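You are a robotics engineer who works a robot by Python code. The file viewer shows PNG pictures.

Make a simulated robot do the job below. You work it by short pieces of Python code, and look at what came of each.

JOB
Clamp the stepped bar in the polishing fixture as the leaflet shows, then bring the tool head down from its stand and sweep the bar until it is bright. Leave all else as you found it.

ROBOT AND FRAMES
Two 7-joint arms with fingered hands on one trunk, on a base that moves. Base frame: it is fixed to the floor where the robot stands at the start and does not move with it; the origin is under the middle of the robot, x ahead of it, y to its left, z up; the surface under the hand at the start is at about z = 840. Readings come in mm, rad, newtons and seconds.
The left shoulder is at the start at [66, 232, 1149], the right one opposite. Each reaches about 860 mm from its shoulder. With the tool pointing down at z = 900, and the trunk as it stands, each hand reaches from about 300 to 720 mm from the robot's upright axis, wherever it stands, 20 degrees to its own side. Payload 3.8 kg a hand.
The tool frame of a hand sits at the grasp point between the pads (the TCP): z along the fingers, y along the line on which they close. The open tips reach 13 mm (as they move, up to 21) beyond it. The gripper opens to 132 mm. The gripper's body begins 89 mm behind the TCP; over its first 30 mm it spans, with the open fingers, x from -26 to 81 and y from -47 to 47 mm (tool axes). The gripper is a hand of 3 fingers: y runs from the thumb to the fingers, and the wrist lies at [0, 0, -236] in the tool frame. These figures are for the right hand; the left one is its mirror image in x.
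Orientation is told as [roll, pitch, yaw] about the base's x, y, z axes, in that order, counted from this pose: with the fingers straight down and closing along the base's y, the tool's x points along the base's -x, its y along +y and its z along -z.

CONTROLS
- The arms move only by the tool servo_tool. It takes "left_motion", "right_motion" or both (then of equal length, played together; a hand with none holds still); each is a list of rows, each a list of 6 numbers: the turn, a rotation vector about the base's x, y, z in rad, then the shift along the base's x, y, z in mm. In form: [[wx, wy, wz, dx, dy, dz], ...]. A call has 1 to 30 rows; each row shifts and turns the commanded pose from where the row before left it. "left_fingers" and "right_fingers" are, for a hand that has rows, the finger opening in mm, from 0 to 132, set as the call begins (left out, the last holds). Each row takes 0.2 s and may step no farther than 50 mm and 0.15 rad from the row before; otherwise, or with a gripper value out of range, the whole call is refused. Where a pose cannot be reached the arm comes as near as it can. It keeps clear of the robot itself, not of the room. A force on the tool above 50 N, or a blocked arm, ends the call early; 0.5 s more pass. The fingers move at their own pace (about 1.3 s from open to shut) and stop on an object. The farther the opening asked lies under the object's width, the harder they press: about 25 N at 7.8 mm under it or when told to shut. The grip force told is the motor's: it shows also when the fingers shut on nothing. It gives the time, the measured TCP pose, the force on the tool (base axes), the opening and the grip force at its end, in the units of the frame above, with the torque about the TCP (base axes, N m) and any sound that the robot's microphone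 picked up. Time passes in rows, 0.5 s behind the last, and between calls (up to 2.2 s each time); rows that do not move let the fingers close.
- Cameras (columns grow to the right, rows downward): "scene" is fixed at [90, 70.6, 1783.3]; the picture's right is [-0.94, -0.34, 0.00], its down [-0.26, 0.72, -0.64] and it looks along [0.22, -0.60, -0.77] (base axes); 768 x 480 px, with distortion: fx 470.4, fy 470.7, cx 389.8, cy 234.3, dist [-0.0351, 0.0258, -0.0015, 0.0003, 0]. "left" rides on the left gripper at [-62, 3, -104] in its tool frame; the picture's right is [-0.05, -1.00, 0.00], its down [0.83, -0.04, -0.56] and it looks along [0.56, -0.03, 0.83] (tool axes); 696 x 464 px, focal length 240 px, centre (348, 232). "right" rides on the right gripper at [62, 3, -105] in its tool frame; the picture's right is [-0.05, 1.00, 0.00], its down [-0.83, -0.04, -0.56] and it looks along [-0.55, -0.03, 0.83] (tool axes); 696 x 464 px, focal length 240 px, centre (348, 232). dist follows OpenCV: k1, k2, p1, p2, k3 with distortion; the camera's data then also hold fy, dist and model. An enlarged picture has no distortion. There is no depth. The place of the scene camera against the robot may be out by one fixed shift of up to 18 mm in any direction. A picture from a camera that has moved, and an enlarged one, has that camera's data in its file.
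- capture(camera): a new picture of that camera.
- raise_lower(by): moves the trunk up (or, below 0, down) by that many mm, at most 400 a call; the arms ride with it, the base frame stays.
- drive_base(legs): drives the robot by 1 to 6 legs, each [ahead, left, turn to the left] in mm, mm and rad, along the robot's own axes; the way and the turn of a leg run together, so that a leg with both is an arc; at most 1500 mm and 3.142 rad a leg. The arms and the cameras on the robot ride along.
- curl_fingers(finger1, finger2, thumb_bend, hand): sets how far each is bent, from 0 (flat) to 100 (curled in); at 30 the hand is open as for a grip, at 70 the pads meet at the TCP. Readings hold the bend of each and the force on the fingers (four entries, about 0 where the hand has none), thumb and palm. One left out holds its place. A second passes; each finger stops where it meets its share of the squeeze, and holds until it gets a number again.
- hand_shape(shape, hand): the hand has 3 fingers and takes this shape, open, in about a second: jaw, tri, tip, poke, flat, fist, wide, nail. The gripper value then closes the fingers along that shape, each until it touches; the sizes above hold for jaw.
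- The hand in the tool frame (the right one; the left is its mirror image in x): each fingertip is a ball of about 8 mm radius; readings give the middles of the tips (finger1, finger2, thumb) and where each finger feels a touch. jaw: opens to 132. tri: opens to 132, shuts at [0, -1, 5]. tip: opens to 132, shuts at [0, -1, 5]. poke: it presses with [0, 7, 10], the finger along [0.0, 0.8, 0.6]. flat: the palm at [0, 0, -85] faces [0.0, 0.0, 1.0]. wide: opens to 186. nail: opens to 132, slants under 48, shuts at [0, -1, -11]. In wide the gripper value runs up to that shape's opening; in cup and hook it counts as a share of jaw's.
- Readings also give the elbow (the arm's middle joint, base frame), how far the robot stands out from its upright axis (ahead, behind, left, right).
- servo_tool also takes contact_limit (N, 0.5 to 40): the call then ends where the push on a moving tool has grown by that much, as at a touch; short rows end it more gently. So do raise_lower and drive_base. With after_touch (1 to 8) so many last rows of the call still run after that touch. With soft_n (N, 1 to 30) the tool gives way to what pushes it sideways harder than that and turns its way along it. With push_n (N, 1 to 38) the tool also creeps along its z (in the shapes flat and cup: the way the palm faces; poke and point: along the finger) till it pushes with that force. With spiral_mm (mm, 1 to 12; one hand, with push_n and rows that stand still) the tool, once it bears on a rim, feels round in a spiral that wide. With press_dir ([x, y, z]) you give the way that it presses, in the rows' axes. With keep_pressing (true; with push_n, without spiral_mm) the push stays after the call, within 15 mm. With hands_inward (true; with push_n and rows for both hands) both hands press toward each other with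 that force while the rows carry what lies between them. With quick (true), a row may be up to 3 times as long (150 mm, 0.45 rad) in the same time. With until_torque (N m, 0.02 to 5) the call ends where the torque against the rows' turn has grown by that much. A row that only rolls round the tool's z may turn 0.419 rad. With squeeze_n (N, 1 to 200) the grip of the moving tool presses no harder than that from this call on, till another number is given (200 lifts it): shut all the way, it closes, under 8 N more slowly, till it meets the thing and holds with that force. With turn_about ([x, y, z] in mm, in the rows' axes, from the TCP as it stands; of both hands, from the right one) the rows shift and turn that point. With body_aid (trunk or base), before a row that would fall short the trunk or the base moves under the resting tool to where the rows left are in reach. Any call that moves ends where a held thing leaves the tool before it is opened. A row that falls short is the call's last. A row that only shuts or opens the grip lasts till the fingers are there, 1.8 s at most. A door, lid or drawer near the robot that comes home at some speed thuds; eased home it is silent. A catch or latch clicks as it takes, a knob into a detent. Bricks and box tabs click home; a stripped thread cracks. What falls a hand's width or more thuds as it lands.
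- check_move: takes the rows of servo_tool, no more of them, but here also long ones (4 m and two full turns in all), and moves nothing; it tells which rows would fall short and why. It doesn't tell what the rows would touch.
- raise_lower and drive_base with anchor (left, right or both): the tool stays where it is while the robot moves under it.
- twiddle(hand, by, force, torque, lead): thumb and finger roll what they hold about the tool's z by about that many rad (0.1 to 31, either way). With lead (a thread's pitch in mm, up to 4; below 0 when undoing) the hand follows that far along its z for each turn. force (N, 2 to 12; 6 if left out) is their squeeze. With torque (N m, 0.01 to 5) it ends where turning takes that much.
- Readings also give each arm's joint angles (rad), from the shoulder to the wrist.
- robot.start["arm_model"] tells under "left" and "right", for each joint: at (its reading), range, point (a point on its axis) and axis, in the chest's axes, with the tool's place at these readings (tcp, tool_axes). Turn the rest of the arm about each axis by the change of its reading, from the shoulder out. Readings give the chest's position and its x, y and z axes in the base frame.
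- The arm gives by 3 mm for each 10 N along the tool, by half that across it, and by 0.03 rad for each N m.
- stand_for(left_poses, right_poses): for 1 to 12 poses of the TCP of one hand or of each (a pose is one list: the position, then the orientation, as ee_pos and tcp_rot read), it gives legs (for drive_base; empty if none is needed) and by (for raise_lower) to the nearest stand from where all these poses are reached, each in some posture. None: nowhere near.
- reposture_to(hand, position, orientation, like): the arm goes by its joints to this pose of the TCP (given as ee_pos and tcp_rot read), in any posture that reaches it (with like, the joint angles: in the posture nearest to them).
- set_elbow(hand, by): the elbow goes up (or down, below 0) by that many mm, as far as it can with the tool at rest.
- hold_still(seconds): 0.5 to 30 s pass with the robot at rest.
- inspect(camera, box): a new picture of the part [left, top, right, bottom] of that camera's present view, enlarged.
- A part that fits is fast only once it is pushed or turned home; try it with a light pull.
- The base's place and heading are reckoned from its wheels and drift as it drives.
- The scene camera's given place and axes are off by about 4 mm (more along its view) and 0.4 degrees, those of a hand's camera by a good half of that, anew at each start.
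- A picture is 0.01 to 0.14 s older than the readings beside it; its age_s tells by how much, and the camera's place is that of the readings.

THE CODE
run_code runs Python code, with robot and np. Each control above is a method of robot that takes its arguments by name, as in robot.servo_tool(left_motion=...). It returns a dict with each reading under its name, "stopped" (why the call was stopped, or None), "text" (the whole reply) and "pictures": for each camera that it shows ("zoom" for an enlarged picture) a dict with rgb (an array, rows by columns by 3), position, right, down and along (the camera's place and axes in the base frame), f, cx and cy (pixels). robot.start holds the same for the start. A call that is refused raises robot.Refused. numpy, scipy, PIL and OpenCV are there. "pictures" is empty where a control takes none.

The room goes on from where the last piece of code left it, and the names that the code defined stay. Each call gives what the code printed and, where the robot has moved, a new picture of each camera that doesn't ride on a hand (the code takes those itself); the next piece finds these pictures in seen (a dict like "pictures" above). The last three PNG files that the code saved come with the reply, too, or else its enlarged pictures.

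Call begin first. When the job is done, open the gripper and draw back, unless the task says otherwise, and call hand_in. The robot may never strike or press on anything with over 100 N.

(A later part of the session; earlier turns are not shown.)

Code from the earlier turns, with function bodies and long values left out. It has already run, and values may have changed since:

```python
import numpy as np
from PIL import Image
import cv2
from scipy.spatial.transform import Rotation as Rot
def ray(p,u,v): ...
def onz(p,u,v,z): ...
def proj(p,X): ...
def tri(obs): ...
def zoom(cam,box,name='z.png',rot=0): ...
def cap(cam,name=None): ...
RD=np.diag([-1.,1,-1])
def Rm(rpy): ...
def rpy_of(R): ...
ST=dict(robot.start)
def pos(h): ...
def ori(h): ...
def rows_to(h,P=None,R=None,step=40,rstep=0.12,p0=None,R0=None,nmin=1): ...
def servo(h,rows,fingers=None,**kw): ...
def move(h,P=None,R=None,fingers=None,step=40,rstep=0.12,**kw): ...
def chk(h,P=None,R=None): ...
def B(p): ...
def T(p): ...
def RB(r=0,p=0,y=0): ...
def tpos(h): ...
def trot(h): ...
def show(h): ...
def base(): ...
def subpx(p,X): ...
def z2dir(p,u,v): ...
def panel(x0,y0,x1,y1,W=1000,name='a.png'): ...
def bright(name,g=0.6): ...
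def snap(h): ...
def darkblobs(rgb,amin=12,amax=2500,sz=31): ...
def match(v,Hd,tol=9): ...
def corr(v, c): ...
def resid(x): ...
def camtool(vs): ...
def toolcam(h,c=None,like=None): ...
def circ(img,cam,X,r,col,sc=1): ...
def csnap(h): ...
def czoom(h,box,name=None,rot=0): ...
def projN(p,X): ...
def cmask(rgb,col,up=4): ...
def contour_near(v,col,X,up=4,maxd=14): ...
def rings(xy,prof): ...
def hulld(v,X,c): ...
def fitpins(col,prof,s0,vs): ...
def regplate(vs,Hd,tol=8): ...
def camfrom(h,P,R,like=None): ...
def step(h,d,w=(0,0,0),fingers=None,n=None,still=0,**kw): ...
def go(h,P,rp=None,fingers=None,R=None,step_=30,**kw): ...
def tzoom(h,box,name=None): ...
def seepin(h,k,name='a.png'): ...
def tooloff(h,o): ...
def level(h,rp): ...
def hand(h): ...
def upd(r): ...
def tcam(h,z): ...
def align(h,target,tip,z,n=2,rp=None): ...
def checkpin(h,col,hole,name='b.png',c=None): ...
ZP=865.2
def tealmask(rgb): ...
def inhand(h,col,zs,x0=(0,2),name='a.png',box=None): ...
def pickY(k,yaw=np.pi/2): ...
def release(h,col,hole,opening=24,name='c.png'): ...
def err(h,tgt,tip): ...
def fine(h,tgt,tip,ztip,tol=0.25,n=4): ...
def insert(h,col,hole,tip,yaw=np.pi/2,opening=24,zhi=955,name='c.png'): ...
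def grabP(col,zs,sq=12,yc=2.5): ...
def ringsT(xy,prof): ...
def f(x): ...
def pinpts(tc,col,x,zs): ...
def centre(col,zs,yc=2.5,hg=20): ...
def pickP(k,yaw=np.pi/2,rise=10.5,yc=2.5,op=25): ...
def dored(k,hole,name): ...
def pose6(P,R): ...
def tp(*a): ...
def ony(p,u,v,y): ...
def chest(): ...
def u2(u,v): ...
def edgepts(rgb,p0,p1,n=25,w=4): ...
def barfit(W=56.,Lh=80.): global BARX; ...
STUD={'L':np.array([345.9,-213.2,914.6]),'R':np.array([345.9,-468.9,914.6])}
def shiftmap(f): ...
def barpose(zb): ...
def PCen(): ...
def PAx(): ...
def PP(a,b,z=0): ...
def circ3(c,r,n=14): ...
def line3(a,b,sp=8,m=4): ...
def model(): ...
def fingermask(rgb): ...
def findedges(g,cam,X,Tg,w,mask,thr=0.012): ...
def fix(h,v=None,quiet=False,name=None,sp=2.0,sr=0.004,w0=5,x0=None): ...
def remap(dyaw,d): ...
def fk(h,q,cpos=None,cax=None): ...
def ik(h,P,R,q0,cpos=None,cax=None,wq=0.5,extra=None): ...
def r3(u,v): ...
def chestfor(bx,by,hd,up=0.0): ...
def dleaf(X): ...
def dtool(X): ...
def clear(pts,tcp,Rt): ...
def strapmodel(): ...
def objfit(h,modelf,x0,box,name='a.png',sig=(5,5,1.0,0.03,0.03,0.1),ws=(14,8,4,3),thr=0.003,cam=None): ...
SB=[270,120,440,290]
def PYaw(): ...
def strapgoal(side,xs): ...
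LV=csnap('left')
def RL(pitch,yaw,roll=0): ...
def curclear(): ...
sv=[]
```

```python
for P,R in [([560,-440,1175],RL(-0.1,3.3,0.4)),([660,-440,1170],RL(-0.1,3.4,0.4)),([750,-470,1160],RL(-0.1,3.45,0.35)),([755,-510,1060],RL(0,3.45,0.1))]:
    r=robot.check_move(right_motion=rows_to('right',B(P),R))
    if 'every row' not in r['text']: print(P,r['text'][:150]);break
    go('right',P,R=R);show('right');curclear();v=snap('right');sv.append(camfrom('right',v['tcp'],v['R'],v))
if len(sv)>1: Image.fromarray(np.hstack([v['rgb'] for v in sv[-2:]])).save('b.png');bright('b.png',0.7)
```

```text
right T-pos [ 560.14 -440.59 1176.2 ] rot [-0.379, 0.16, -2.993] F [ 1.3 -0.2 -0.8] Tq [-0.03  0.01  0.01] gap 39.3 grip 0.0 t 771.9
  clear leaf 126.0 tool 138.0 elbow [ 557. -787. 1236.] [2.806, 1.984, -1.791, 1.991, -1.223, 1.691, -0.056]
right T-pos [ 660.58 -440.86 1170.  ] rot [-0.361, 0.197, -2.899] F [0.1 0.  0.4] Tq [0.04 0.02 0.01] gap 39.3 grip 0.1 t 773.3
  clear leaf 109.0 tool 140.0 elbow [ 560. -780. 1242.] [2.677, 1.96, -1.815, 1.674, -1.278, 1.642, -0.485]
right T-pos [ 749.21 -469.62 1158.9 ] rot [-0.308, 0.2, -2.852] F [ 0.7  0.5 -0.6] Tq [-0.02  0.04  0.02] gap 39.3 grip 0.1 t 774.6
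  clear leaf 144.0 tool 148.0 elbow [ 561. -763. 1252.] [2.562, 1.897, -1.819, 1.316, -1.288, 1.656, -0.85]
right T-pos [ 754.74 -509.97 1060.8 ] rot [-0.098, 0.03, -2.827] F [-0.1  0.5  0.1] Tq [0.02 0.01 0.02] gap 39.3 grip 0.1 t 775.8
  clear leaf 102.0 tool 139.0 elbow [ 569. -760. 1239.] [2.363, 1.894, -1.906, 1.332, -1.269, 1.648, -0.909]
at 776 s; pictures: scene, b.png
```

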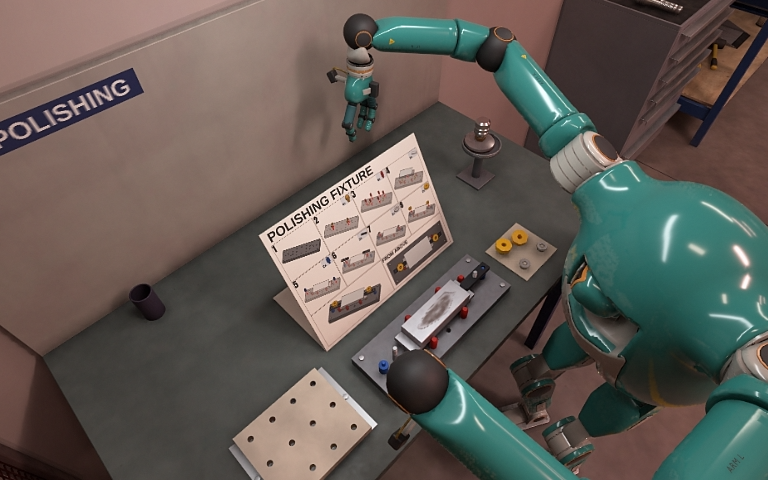

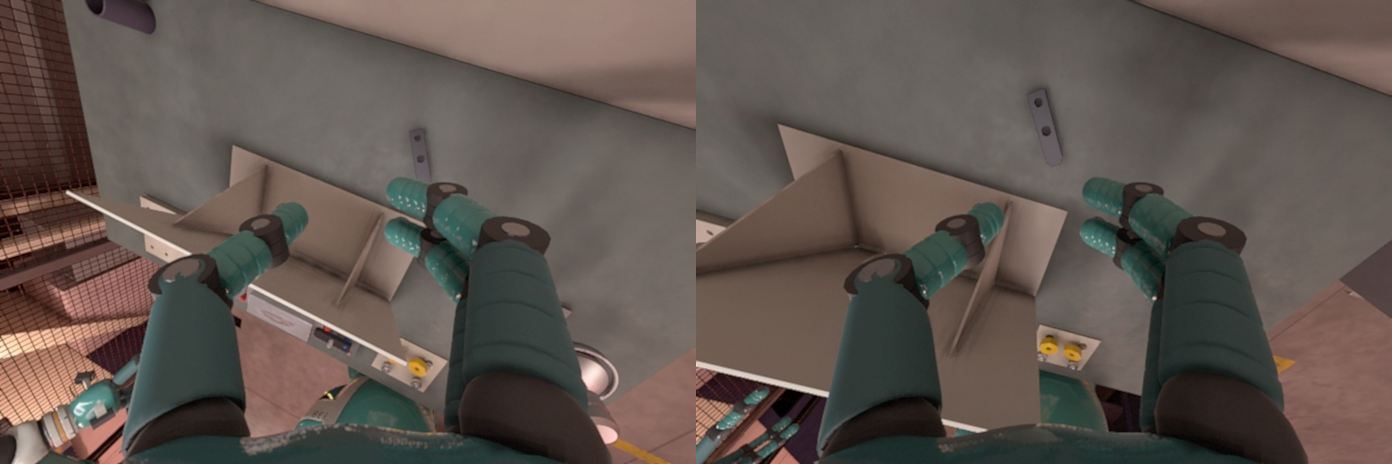

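```python
a,b=sv[-2],sv[-1]
hh=T(onz(b,342,102,851));mm=T(onz(b,350,131,851));print('strap',hh,mm,T(onz(a,420,159,851)))
print('leaf base back R',T(onz(b,371,212,842)),'back L',T(onz(b,83,125,842)),T(onz(a,233,146,842)),'wall',T(onz(b,436,0,840)),T(onz(b,695,97,840)))
print('leaf TR',T(onz(a,407,363,1105)),'TL',T(onz(a,68,194,1105)))
z=tzoom('right',[300,70,400,180],'a.png');bright('a.png')
```

```text
strap [ 784.26 -473.25  851.  ] [ 756.65 -490.73  851.  ] [ 757.48 -490.22  851.  ]
leaf base back R [ 654.72 -551.5   842.  ] back L [ 656.85 -130.8   842.  ] [ 658.98 -132.01  842.  ] wall [ 892.99 -538.44  840.  ] [ 890.13 -830.78  840.  ]
leaf TR [ 619.25 -550.79 1105.  ] TL [ 617.52 -135.55 1105.  ]
at 776 s; pictures: a.png
```

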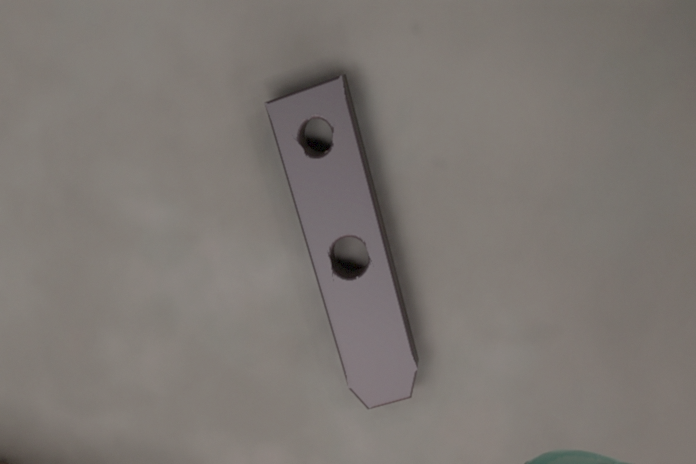

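```python
LA=np.array([467,-554,842.])
p1=T(onz(z,305,89,851));p2=T(onz(z,390,402,851));d=(p2-p1)/np.linalg.norm(p2-p1);yaw2=np.arctan2(d[1],d[0])%(2*np.pi);print(yaw2)
M2=T(onz(z,349,257,851));G=M2-d*4
for zz in (990,940,905,885):
    r=robot.check_move(right_motion=rows_to('right',B([G[0],G[1],zz]),RB(0,0,yaw2)))
    if 'every row' not in r['text']: print(r['text'][:200]);break
    r=go('right',[G[0],G[1],zz],(0,0,yaw2),step_=15,contact_limit=4);show('right');curclear()
    c=clear(*fk('right',ST['right_joint angles']))
    if r.get('stopped') or c[0].min()<38 or c[1].min()<45: break
zoom('scene',[340,40,560,230],'a.png');
```

```text
3.7030140898479718
right T-pos [ 762.77 -487.98  989.6 ] rot [0.003, 0.001, -2.586] F [ 0.1 -0.2  0. ] Tq [ 0.03  0.01 -0.04] gap 39.3 grip 0.0 t 779.4
  clear leaf 96.0 tool 143.0 elbow [ 576. -726. 1239.] [2.183, 1.773, -1.969, 1.311, -1.234, 1.491, -1.131]
right T-pos [ 758.38 -489.18  939.8 ] rot [-0.002, 0.0, -2.58] F [-0.9 -0.3  0.6] Tq [0.01 0.   0.02] gap 39.3 grip 0.1 t 782.0
  clear leaf 74.0 tool 140.0 elbow [ 577. -720. 1237.] [2.203, 1.763, -2.133, 1.358, -1.189, 1.335, -1.136]
right T-pos [ 759.6  -487.98  904.8 ] rot [-0.002, 0.0, -2.58] F [-0.6 -0.4 -0.3] Tq [0. 0. 0.] gap 39.3 grip 0.2 t 783.8
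  clear leaf 57.0 tool 137.0 elbow [ 580. -713. 1230.] [2.114, 1.735, -2.145, 1.358, -1.159, 1.234, -1.147]
right T-pos [ 760.93 -490.23  885.6 ] rot [-0.002, 0.0, -2.58] F [ 0.2  0.4 -0.1] Tq [ 0.03 -0.01  0.  ] gap 39.3 grip 0.2 t 785.0
  clear leaf 48.0 tool 134.0 elbow [ 580. -708. 1223.] [2.059, 1.717, -2.152, 1.354, -1.14, 1.175, -1.155]
at 785 s; pictures: scene, a.png
```

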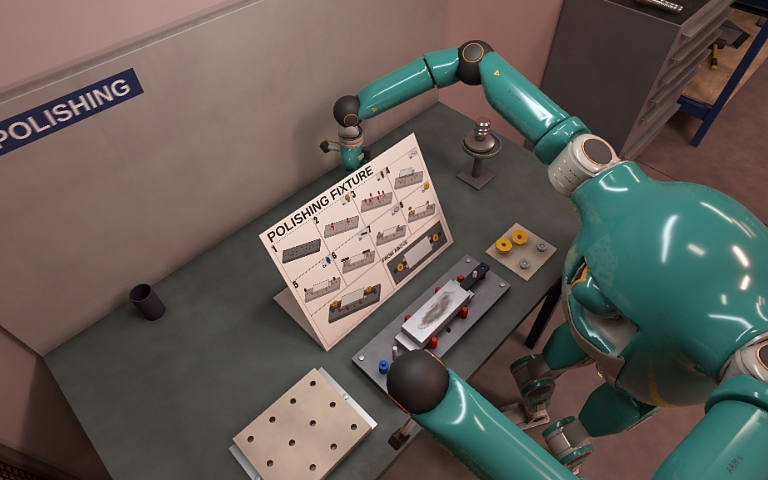

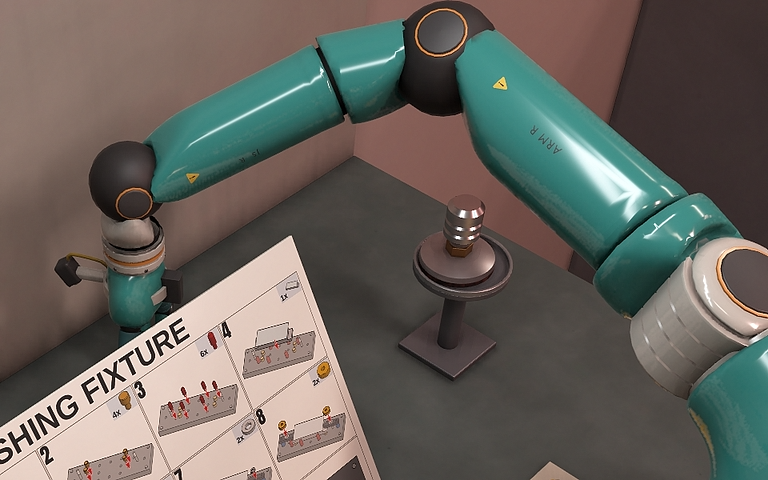

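```python
zt=tpos('right')[2]-851
x=objfit('right',strapmodel,[-4,0,zt,0,0,0],[270,90,440,260],None,sig=(5,5,2,0.01,0.01,0.1))
d=T(ori('right')@np.array([x[0]+4.5,x[1]-0.2,0]));d[2]=-23;print(d)
step('right',d,n=6,contact_limit=3,still=1);curclear()
r=step('right',[0,0,-12],n=18,contact_limit=2.0);show('right');hand('right');curclear()
step('right',[0,0,0.6],still=1)
x=objfit('right',strapmodel,[-4.5,0.3,3.2,0,0,0],SB,'a.png',sig=(5,5,3,0.02,0.02,0.1))
if abs(x[1])<2.5 and abs(x[2]-3.3)<2.5 and abs(x[5])<0.06:
    servo('right',[[0]*6]*3,0,squeeze_n=14);upd(robot.hold_still(seconds=1.5));show('right');hand('right')
    step('right',[0,0,15],n=6,still=1);step('right',[0,0,60],n=4,still=1);show('right');curclear()
    xs=objfit('right',strapmodel,x,SB,'b.png',sig=(3,3,1,0.05,0.05,0.05))
```

```text
obj [-3.58  0.05 34.25] [0.0, -0.003, -0.004] in 107 / 119
[  0.7    0.61 -23.  ]
  clear leaf 38.0 tool 132.0 elbow [ 581. -698. 1216.] [2.0, 1.691, -2.155, 1.346, -1.115, 1.114, -1.164]
STOPPED: stopped in row 14 (right hand): the force on the tool changed by as much as was asked; the commanded pose now lies on the row's line, as far along as the tool got
right T-pos [ 760.4  -490.03  855.2 ] rot [-0.002, 0.0, -2.58] F [ 0.4 -0.9 -0.1] Tq [-0.01 -0.02  0.  ] gap 39.6 grip 0.1 t 789.9
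 tips [[11.7, 28.1, 4.5], [-12.1, 27.8, 4.9], [-0.3, -28.9, 3.5]] ff [0.1, 0.3, 0.0, 0.1, 0.1, 0.1] touch [None, [-11.6, 28.5, 15.3], None]
  clear leaf 36.0 tool 131.0 elbow [ 586. -701. 1217.] [1.977, 1.681, -2.154, 1.34, -1.107, 1.093, -1.169]
obj [-4.75  0.03  4.86] [0.001, -0.008, -0.001] in 97 / 120
right T-pos [ 760.85 -490.05  855.2 ] rot [-0.002, 0.002, -2.58] F [-0.3 -0.3  1. ] Tq [-0.01  0.01  0.  ] gap 18.8 grip 14.5 t 793.7
 tips [[12.3, 17.3, 5.2], [-12.3, 16.7, 5.6], [0.8, -16.7, 4.1]] ff [5.6, 6.5, 0.0, 0.1, 12.4, 0.0] touch [[11.4, 11.6, 5.2], [-11.9, 10.9, 4.9], [-0.4, -11.3, 3.9]]
right T-pos [ 760.17 -491.23  930.2 ] rot [-0.002, 0.002, -2.58] F [-0.5  0.2 -0.8] Tq [0.04 0.01 0.  ] gap 18.8 grip 14.4 t 796.4
  clear leaf 69.0 tool 136.0 elbow [ 579. -719. 1231.] [2.114, 1.761, -2.059, 1.351, -1.192, 1.318, -1.141]
obj [-4.67  0.33  4.4 ] [0.005, 0.002, 0.002] in 94 / 102
at 796 s; pictures: scene, a.png, b.png
```

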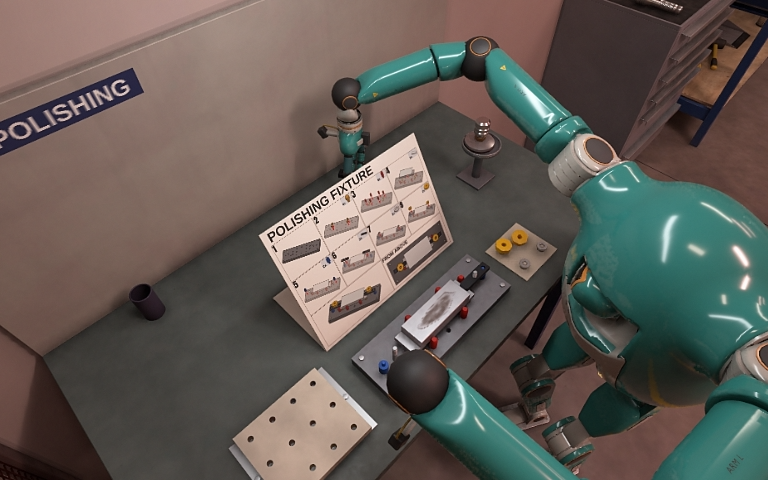

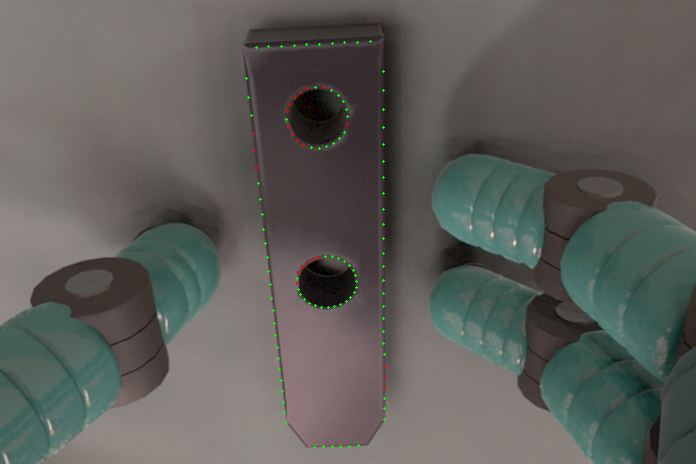

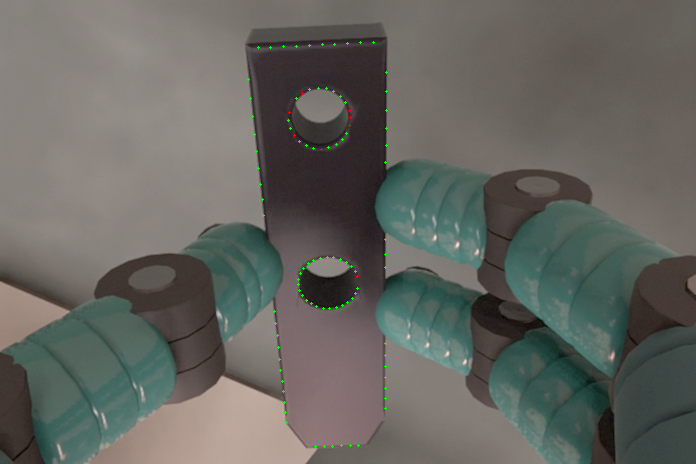

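```python
okk=True
for P,R in [([757,-500,1060],RL(0,3.6,0.1)),([750,-470,1170],RL(-0.1,3.5,0.35)),([660,-440,1178],RL(-0.1,3.5,0.4)),([540,-430,1178],RL(0,3.5,0.35)),([420,-400,1120],RL(0,3.6,0.1)),([380,-380,1050],RL(0,3.8,0))]:
    r=robot.check_move(right_motion=rows_to('right',B(P),R))
    if 'every row' not in r['text']: print(P,r['text'][:150]);okk=False;break
    r=go('right',P,R=R,step_=20);show('right');curclear()
    if r.get('stopped'): okk=False;break
xs=objfit('right',strapmodel,xs,SB,'b.png',sig=(3,3,1,0.05,0.05,0.05));base()
```

```text
right T-pos [ 758.31 -500.05 1061.6 ] rot [-0.084, 0.041, -2.681] F [ 0.   0.2 -1.9] Tq [ 0.01 -0.02 -0.02] gap 18.8 grip 14.4 t 798.2
  clear leaf 103.0 tool 141.0 elbow [ 570. -748. 1240.] [2.292, 1.852, -1.84, 1.29, -1.262, 1.651, -1.058]
right T-pos [ 751.49 -469.58 1167.6 ] rot [-0.299, 0.22, -2.8] F [-0.1 -0.1 -1.7] Tq [ 0.01 -0.02  0.01] gap 18.7 grip 13.5 t 800.0
  clear leaf 150.0 tool 146.0 elbow [ 564. -758. 1248.] [2.412, 1.887, -1.627, 1.297, -1.297, 1.689, -0.901]
right T-pos [ 657.69 -440.29 1178.  ] rot [-0.347, 0.233, -2.804] F [-0.8  0.4 -1.9] Tq [-0.02  0.   -0.01] gap 18.7 grip 14.3 t 801.6
  clear leaf 117.0 tool 140.0 elbow [ 561. -779. 1242.] [2.419, 1.948, -1.527, 1.66, -1.251, 1.662, -0.579]
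right T-pos [ 539.42 -429.03 1178.5 ] rot [-0.325, 0.114, -2.803] F [ 1.  -0.7 -1.9] Tq [-0.01 -0.   -0.02] gap 18.9 grip 14.3 t 803.5
  clear leaf 136.0 tool 148.0 elbow [ 558. -767. 1254.] [2.426, 1.904, -1.419, 1.922, -1.094, 1.707, -0.206]
right T-pos [ 421.78 -399.32 1120.2 ] rot [-0.096, 0.047, -2.682] F [ 0. -1. -2.] Tq [ 0.02 -0.02  0.02] gap 18.9 grip 13.5 t 805.6
  clear leaf 177.0 tool 195.0 elbow [ 558. -681. 1291.] [2.492, 1.614, -1.562, 2.129, -1.018, 1.637, 0.108]
right T-pos [ 379.2  -380.22 1049.4 ] rot [0.003, 0.001, -2.488] F [-0.8 -0.8 -1. ] Tq [0.02 0.03 0.  ] gap 18.9 grip 14.2 t 806.9
  clear leaf 151.0 tool 212.0 elbow [ 555. -619. 1289.] [2.353, 1.436, -1.587, 2.192, -1.08, 1.515, 0.072]
obj [-4.47  0.18  4.28] [0.005, 0.005, 0.003] in 78 / 93
base T [  27.32 -616.65] 1.095 trunk [-426.0, 56.0]
at 807 s; pictures: scene, b.png
```

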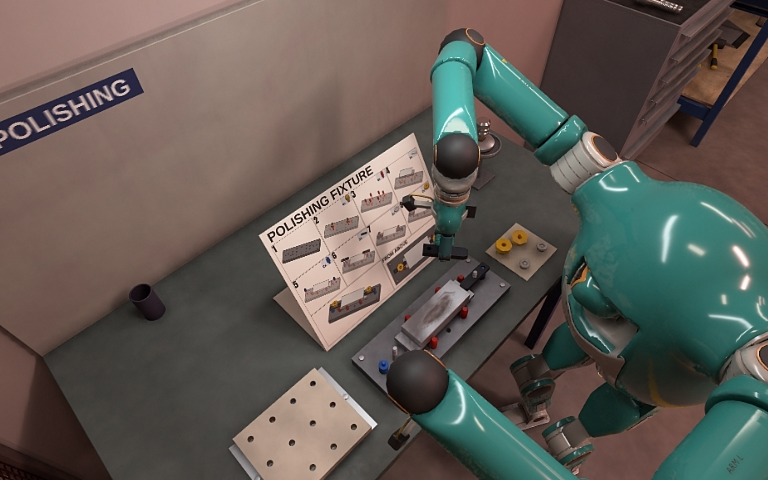

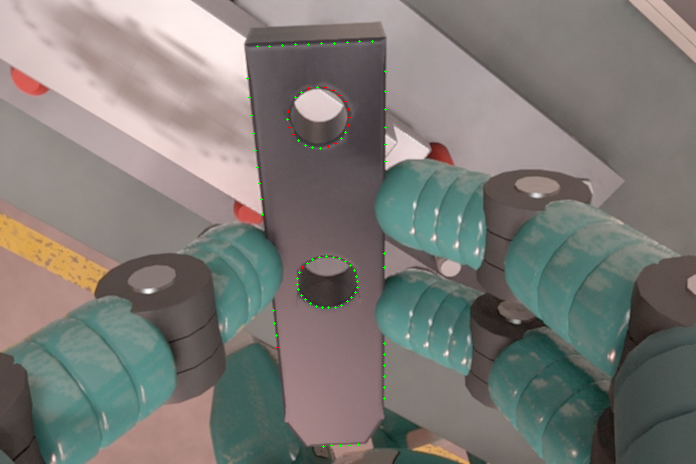

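```python
def regmap(h,v=None,name=None,rng=(-8,0,8)):
    v=snap(h) if v is None else v
    best=None
    for a in rng:
        for b in rng:
            c=fix(h,v,quiet=True,sp=15,sr=0.02,w0=6,x0=np.r_[B([a,b,0]),0,0,0])
            X,Tg,lab=model();g=cv2.GaussianBlur((v['rgb'].astype(np.float32)/255)**0.7,(0,0),0.7)
            ok,E,N=findedges(g,c,X,Tg,3,fingermask(v['rgb']));n=(abs(((projN(c,X[ok])-E[ok])*N[ok]).sum(1))<0.5).sum()
            if best is None or n>best[0]: best=(n,c)
    c=fix(h,v,sp=15,sr=0.02,w0=3,x0=best[1]['x'],name=name)
    dyaw=-T(c['x'][3:])[2];Pf=T(c['tcp']);Pr=T(v['tcp'])
    def f(p):
        q=Pr+Rot.from_euler('z',dyaw).apply(p-Pf);q[2]=p[2];return q
    print('plate centre',PCen(),'->',f(PCen()),'dyaw',round(dyaw,4));return f
f=regmap('left',name='a.png')
```

```text
fix n 116 / 150 tcp [ 192.32 -155.05 1019.67] rot [0.0026, 0.3002, 1.564] vs read [ 2.55 -5.75  1.07] [ 0.8  2.5 -5.8]
plate centre [ 347.71 -344.19  865.2 ] -> [ 346.25 -337.54  865.2 ] dyaw 0.0058
at 807 s; pictures: a.png
```

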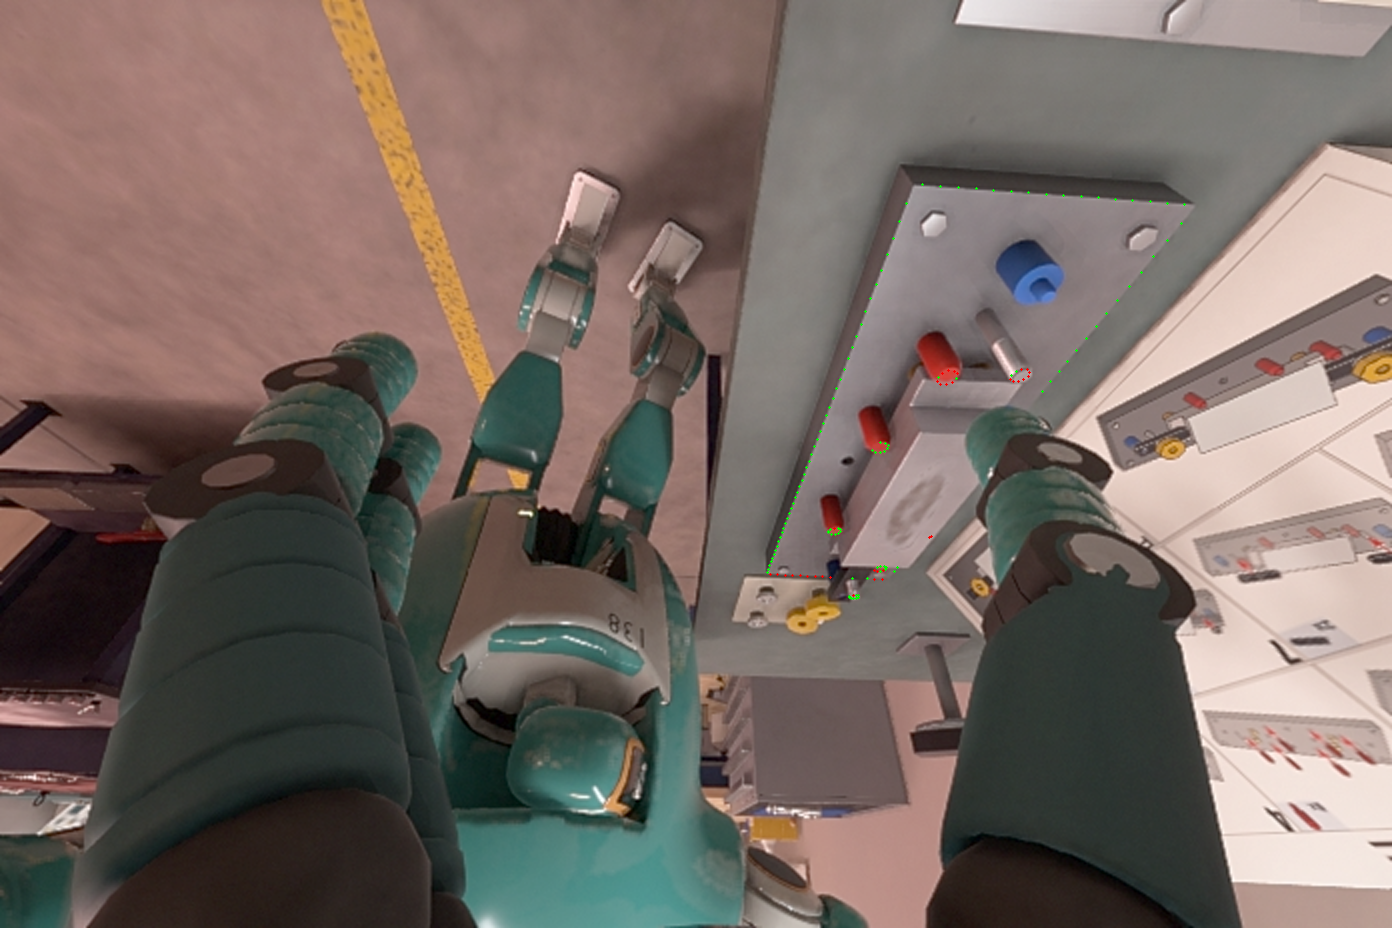

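```python
shiftmap(f)
go('left',[40,-120,1080],(0,0,1.9),fingers=60)
Rg,tipS=strapgoal('L',xs)
for P,R in [([355,-290,1010],RB(0,0,4.3)),(STUD['L']+[0,0,50]-T(Rg@tipS),Rg)]:
    r=robot.check_move(right_motion=rows_to('right',B(P),R))
    if 'every row' not in r['text']: print(P,r['text'][:150]);break
    go('right',P,R=R,step_=20);show('right');curclear()
xs=objfit('right',strapmodel,xs,SB,None,sig=(3,3,1,0.05,0.05,0.05));Rg,tipS=strapgoal('L',xs)
c=fix('right',name='a.png',sp=3)
```

```text
STOPPED: stopped in row 7 (right hand): the held thing left the tool; the commanded pose is now the measured one
right T-pos [ 353.7  -290.52 1010.1 ] rot [0.005, -0.002, -1.979] F [-0.5  0.3  0.3] Tq [-0.01 -0.03 -0.06] gap 0.0 grip 3.3 t 810.8
  clear leaf 134.0 tool 240.0 elbow [ 529. -527. 1272.] [2.239, 1.145, -1.587, 1.944, -1.182, 1.447, -0.424]
right T-pos [ 345.89 -206.07  982.5 ] rot [0.007, 0.0, -1.571] F [-0.3 -0.5  0.2] Tq [ 0.   -0.01  0.01] gap 0.0 grip 13.5 t 812.4
  clear leaf 126.0 tool 253.0 elbow [ 502. -461. 1244.] [2.138, 0.909, -1.553, 1.607, -1.253, 1.463, -0.93]
obj [-5.78  1.23  4.27] [0.004, 0.02, -0.049] in 29 / 41
fix n 111 / 142 tcp [ 345.94 -203.91  981.86] rot [0.0079, -0.0023, -1.5713] vs read [ 0.05  2.16 -0.64] [-2.3 -0.9 -0.3]
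at 812 s; pictures: scene, a.png
```

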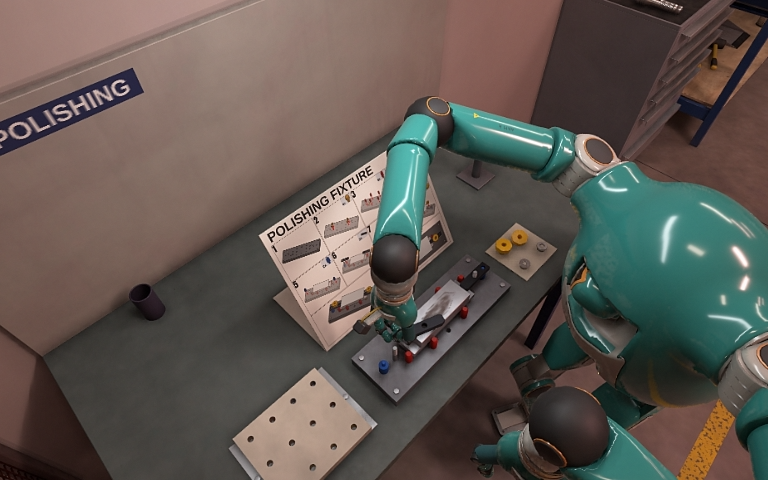

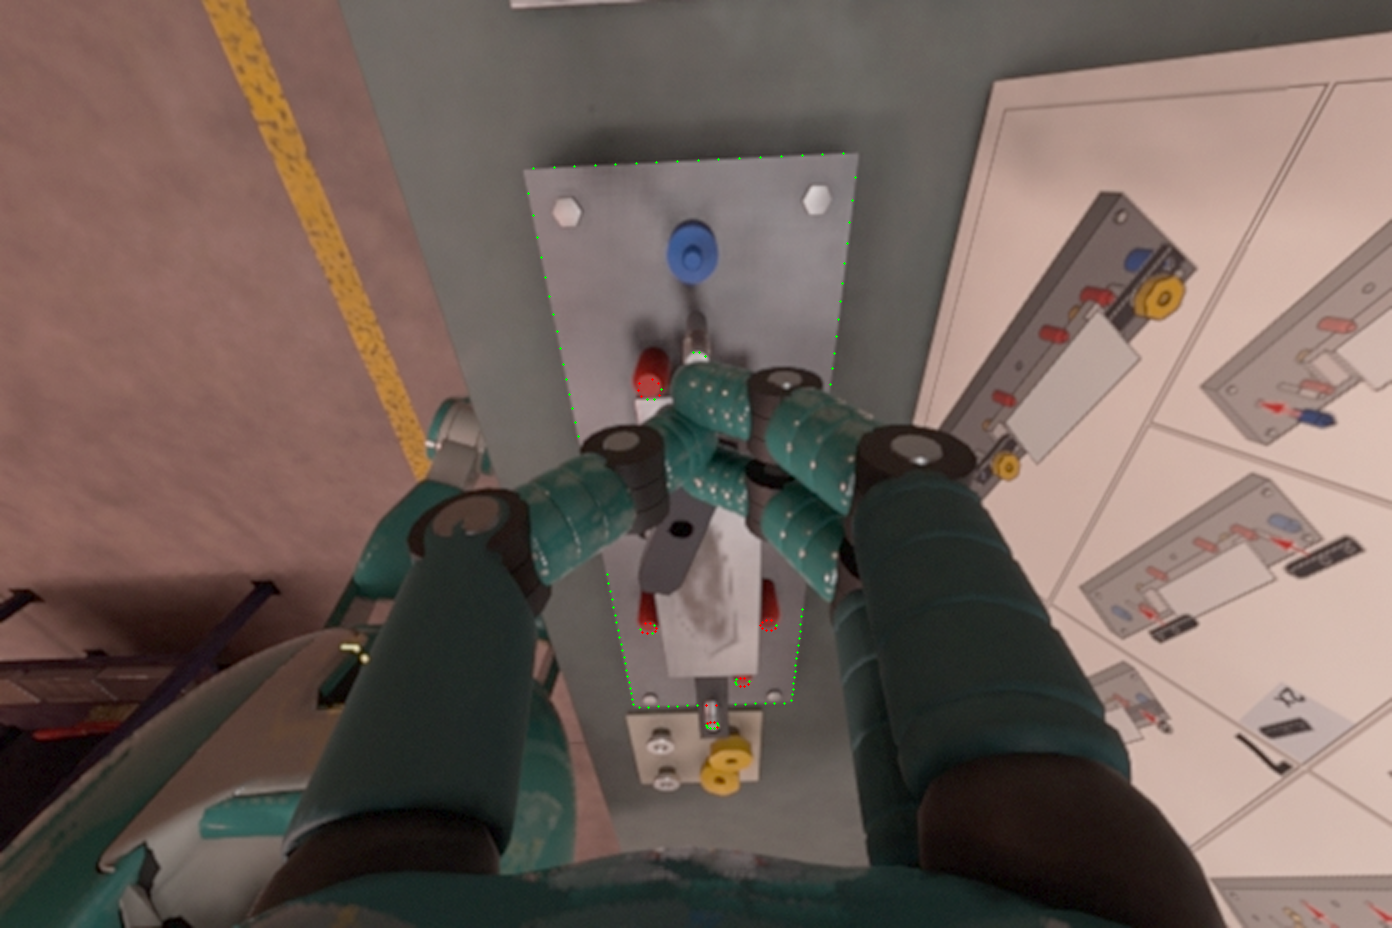

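```python
go('right',[346,-270,1000],(0,0,4.3),fingers=60);c=fix('right')
z=zoom('right',[230,80,470,320],'a.png');z=camfrom('right',c['tcp'],c['R'],z);bright('a.png',0.7)
go('right',[300,-420,1060],(0,0,4.3))
zoom('scene',[370,270,490,390],'b.png');
```

```text
fix n 119 / 148 tcp [ 346.47 -267.17  998.35] rot [-0.0017, -0.0107, -1.9858] vs read [ 0.19  1.58 -0.05] [-2.5 -1.4  1.3]
at 815 s; pictures: scene, a.png, b.png
```

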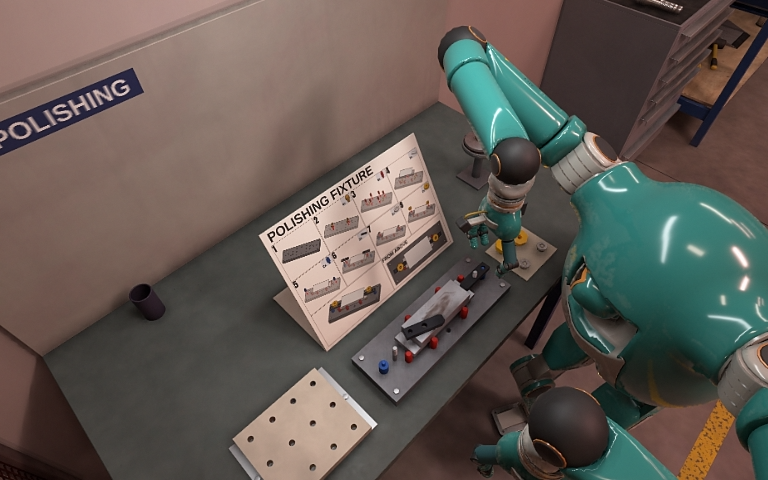

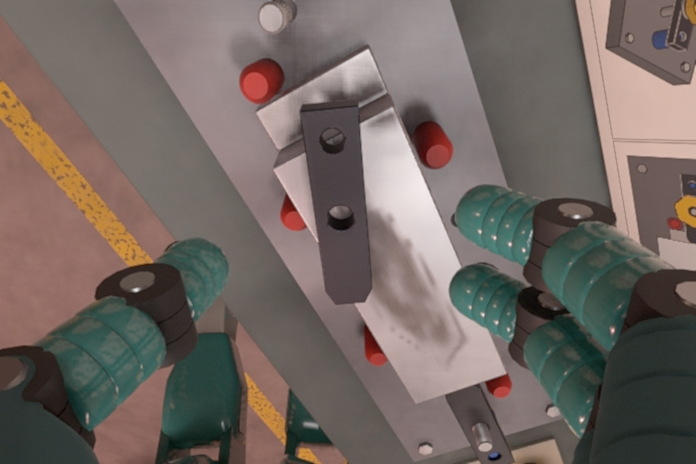

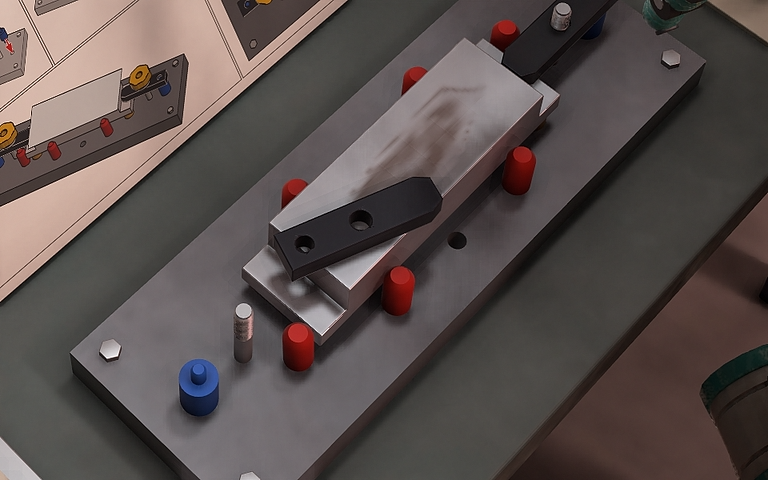

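```python
ZB=ZP+44.4
p1=T(onz(z,329,108,ZB+10.5));p2=T(onz(z,349,303,ZB+10.5));d=(p2-p1)/np.linalg.norm(p2-p1);yaw2=np.arctan2(d[1],d[0])%(2*np.pi)
M2=T(onz(z,340,216,ZB+10.5));G=M2-d*4;print(yaw2,M2,np.linalg.norm(p2-p1))
upd(robot.hand_shape(shape='nail',hand='right'))
go('right',[G[0],G[1],975],(0,0,yaw2),fingers=36)
go('right',[G[0],G[1]-1,935],(0,0,yaw2));show('right');hand('right')
zt=tpos('right')[2]-(ZB+10.5)
x=objfit('right',strapmodel,[-4,0,zt,0,0,0],[270,100,440,290],'a.png',sig=(5,5,2,0.01,0.01,0.1))
```

```text
4.3403177901856465 [ 336.27 -284.96  920.1 ] 88.82397313422003
right T-pos [ 338.84 -281.28  936.7 ] rot [0.002, 0.002, -1.944] F [-0.  -0.7 -0.3] Tq [-0.01 -0.01  0.  ] gap 36.5 grip 0.0 t 819.4
 tips [[11.9, 25.8, -11.0], [-12.2, 25.6, -11.3], [-0.1, -27.1, -12.2]] ff [0.0, 0.1, 0.1, 0.0, 0.1, 0.0] touch None
obj [-5.03 -0.04 14.07] [0.0, -0.003, -0.007] in 114 / 118
at 819 s; pictures: scene, a.png
```

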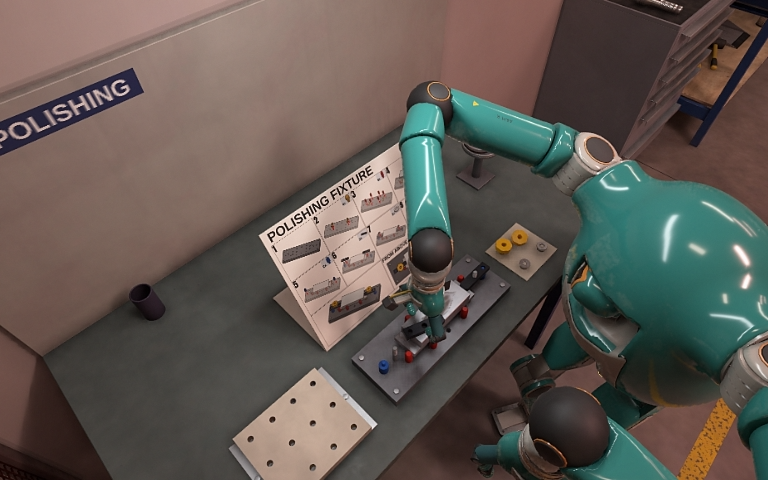

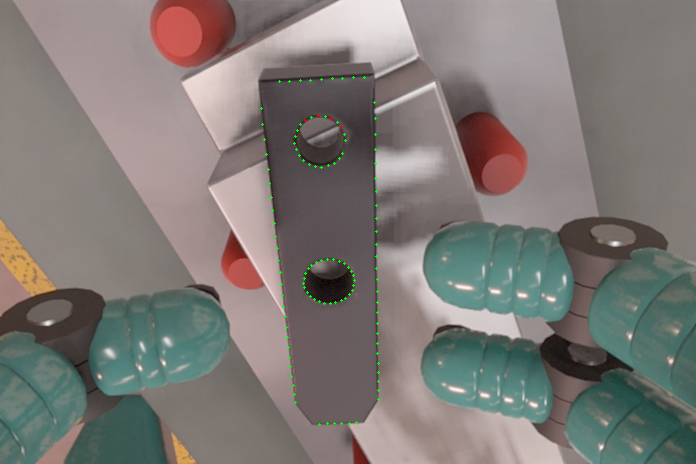

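```python
servo('right',[[0]*6]*3,29)
d=T(ori('right')@np.array([x[0]+4.5,x[1]+0.3,0]));d[2]=-18
step('right',d,n=5,contact_limit=3,still=1);show('right')
r=step('right',[0,0,-14],n=20,contact_limit=2.0);show('right');hand('right')
step('right',[0,0,0.5],still=1)
SB2=[260,120,450,330]
zt=tpos('right')[2]-(ZB+10.5)
x=objfit('right',strapmodel,[-4.5,-0.3,zt-1,0,0,0],SB2,'a.png',sig=(5,5,3,0.02,0.02,0.1))
```

```text
right T-pos [ 339.15 -281.47  917.  ] rot [0.002, 0.002, -1.944] F [-0.1 -0.3  0.5] Tq [0.02 0.01 0.01] gap 28.2 grip 0.0 t 822.2
STOPPED: stopped in row 17 (right hand): the force on the tool changed by as much as was asked; the commanded pose now lies on the row's line, as far along as the tool got
right T-pos [ 339.03 -281.2   909.  ] rot [0.003, 0.002, -1.944] F [-0.5  0.9  0.4] Tq [-0.03 -0.03 -0.01] gap 28.9 grip 0.0 t 826.1
 tips [[12.4, 23.1, -11.6], [-11.9, 23.2, -10.7], [0.3, -24.1, -11.7]] ff [0.2, 0.0, 0.0, 0.0, 0.0, 0.0] touch None
obj [ -5.4   -0.24 -14.34] [-0.0, -0.006, -0.007] in 108 / 117
at 827 s; pictures: scene, a.png
```

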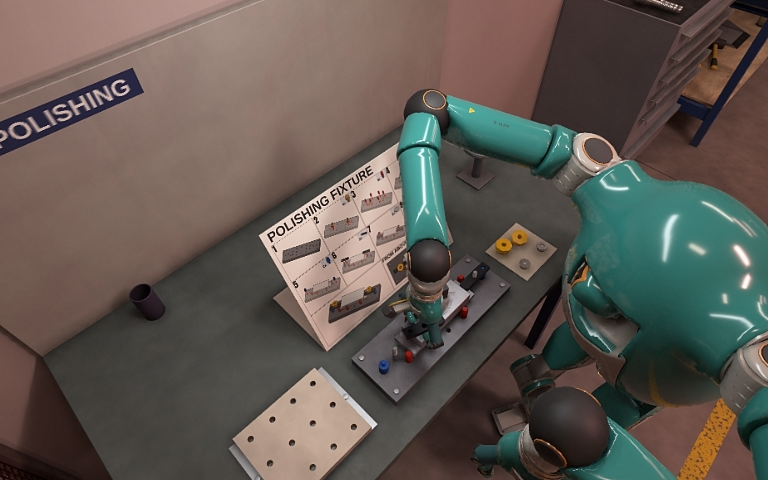

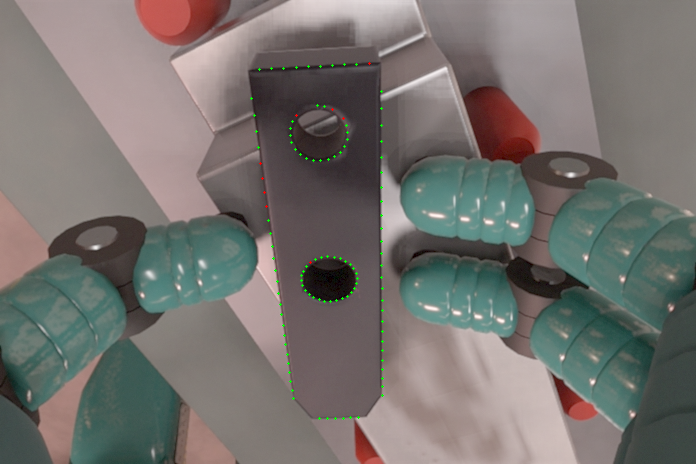

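```python
servo('right',[[0]*6]*3,0,squeeze_n=12);upd(robot.hold_still(seconds=1.5));show('right');hand('right')
x1=objfit('right',strapmodel,x,SB2,None,sig=(3,3,2,0.05,0.05,0.05))
step('right',[0,0,6],n=4,still=2);show('right');hand('right')
x2=objfit('right',strapmodel,x1,SB2,None,sig=(3,3,2,0.05,0.05,0.05))
upd(robot.hold_still(seconds=3))
xs=objfit('right',strapmodel,x2,SB2,'a.png',sig=(3,3,2,0.05,0.05,0.05));hand('right')
```

```text
right T-pos [ 339.21 -281.12  908.6 ] rot [0.003, 0.002, -1.944] F [-0.1 -0.1  0.5] Tq [ 0.   -0.01  0.01] gap 17.5 grip 12.1 t 829.7
 tips [[11.9, 15.9, -11.3], [-11.8, 15.9, -11.2], [0.3, -19.1, -13.0]] ff [4.9, 4.7, 0.1, 0.1, 9.6, 0.0] touch [[11.3, 9.3, -11.0], [-12.5, 10.3, -11.1], [-0.1, -11.7, -13.7]]
obj [ -5.38  -1.1  -14.95] [0.005, -0.007, -0.009] in 87 / 101
right T-pos [ 339.31 -279.87  914.5 ] rot [0.002, 0.002, -1.944] F [-0.4  0.8 -1.9] Tq [-0.02 -0.04  0.01] gap 16.9 grip 12.2 t 831.0
 tips [[11.8, 15.5, -10.3], [-11.8, 15.2, -10.2], [-0.4, -19.4, -12.2]] ff [4.2, 4.8, 0.1, 0.0, 8.9, 0.1] touch [[12.3, 10.0, -10.4], [-12.3, 9.0, -11.0], [-0.2, -12.8, -11.9]]
obj [ -5.82  -1.71 -13.95] [-0.004, 0.016, -0.004] in 88 / 101
obj [ -5.97  -1.6  -13.81] [-0.008, 0.001, -0.006] in 93 / 103
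 tips [[11.8, 15.5, -10.3], [-11.8, 15.2, -10.2], [-0.4, -19.4, -12.2]] ff [4.9, 5.3, 0.1, 0.1, 10.1, 0.0] touch [[11.2, 9.9, -11.2], [-12.0, 9.8, -10.7], [-0.2, -12.0, -12.3]]
at 834 s; pictures: scene, a.png
```

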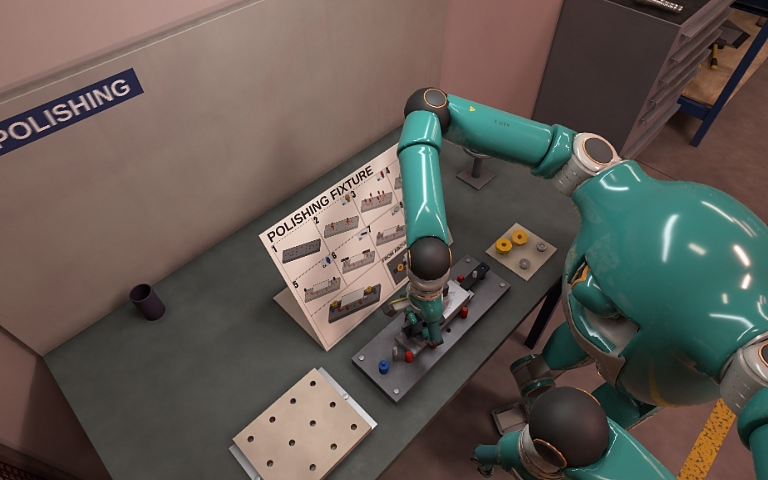

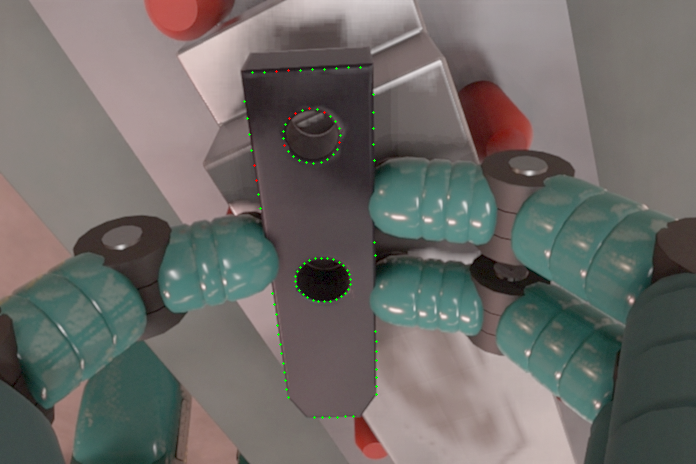

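```python
step('right',[0,0,13],n=4)
Rg,tipS=strapgoal('L',xs)
r=servo('right',rows_to('right',B(STUD['L']+[0,-1.5,11]-T(Rg@tipS)),Rg,step=8,rstep=0.04)+[[0]*6]);show('right')
xs=objfit('right',strapmodel,xs,SB2,None,sig=(3,3,1,0.05,0.05,0.05));Rg,tipS=strapgoal('L',xs)
c=fix('right',sp=2.5)
w=T(Rot.from_matrix(Rg@c['R'].T).as_rotvec());step('right',[0,0,0],w,still=1)
e,zt=fine('right',STUD['L'],tipS,STUD['L'][2]+3);print(e,zt);c=fix('right',name='a.png')
xs=objfit('right',strapmodel,xs,SB2,'b.png',sig=(3,3,1,0.05,0.05,0.05))
```

```text
right T-pos [ 346.72 -206.46  923.4 ] rot [-0.01, -0.005, -1.581] F [ 0.1  0.4 -2.2] Tq [ 0.   -0.01  0.02] gap 16.7 grip 11.3 t 837.6
obj [ -6.08  -1.67 -13.64] [-0.012, -0.0, -0.004] in 87 / 102
fix n 119 / 156 tcp [ 346.64 -204.82  923.98] rot [-0.0097, -0.0056, -1.5813] vs read [-0.08  1.64  0.58] [-0.6 -0.2 -0.3]
[0.6  0.31] 917.0908779066477
fix n 110 / 149 tcp [ 347.74 -204.15  915.4 ] rot [-0.0122, -0.003, -1.5813] vs read [0.07 2.22 0.9 ] [ 0.   2.2 -0.3]
obj [ -6.12  -1.66 -13.54] [-0.01, -0.001, -0.003] in 85 / 103
at 840 s; pictures: scene, a.png, b.png
```

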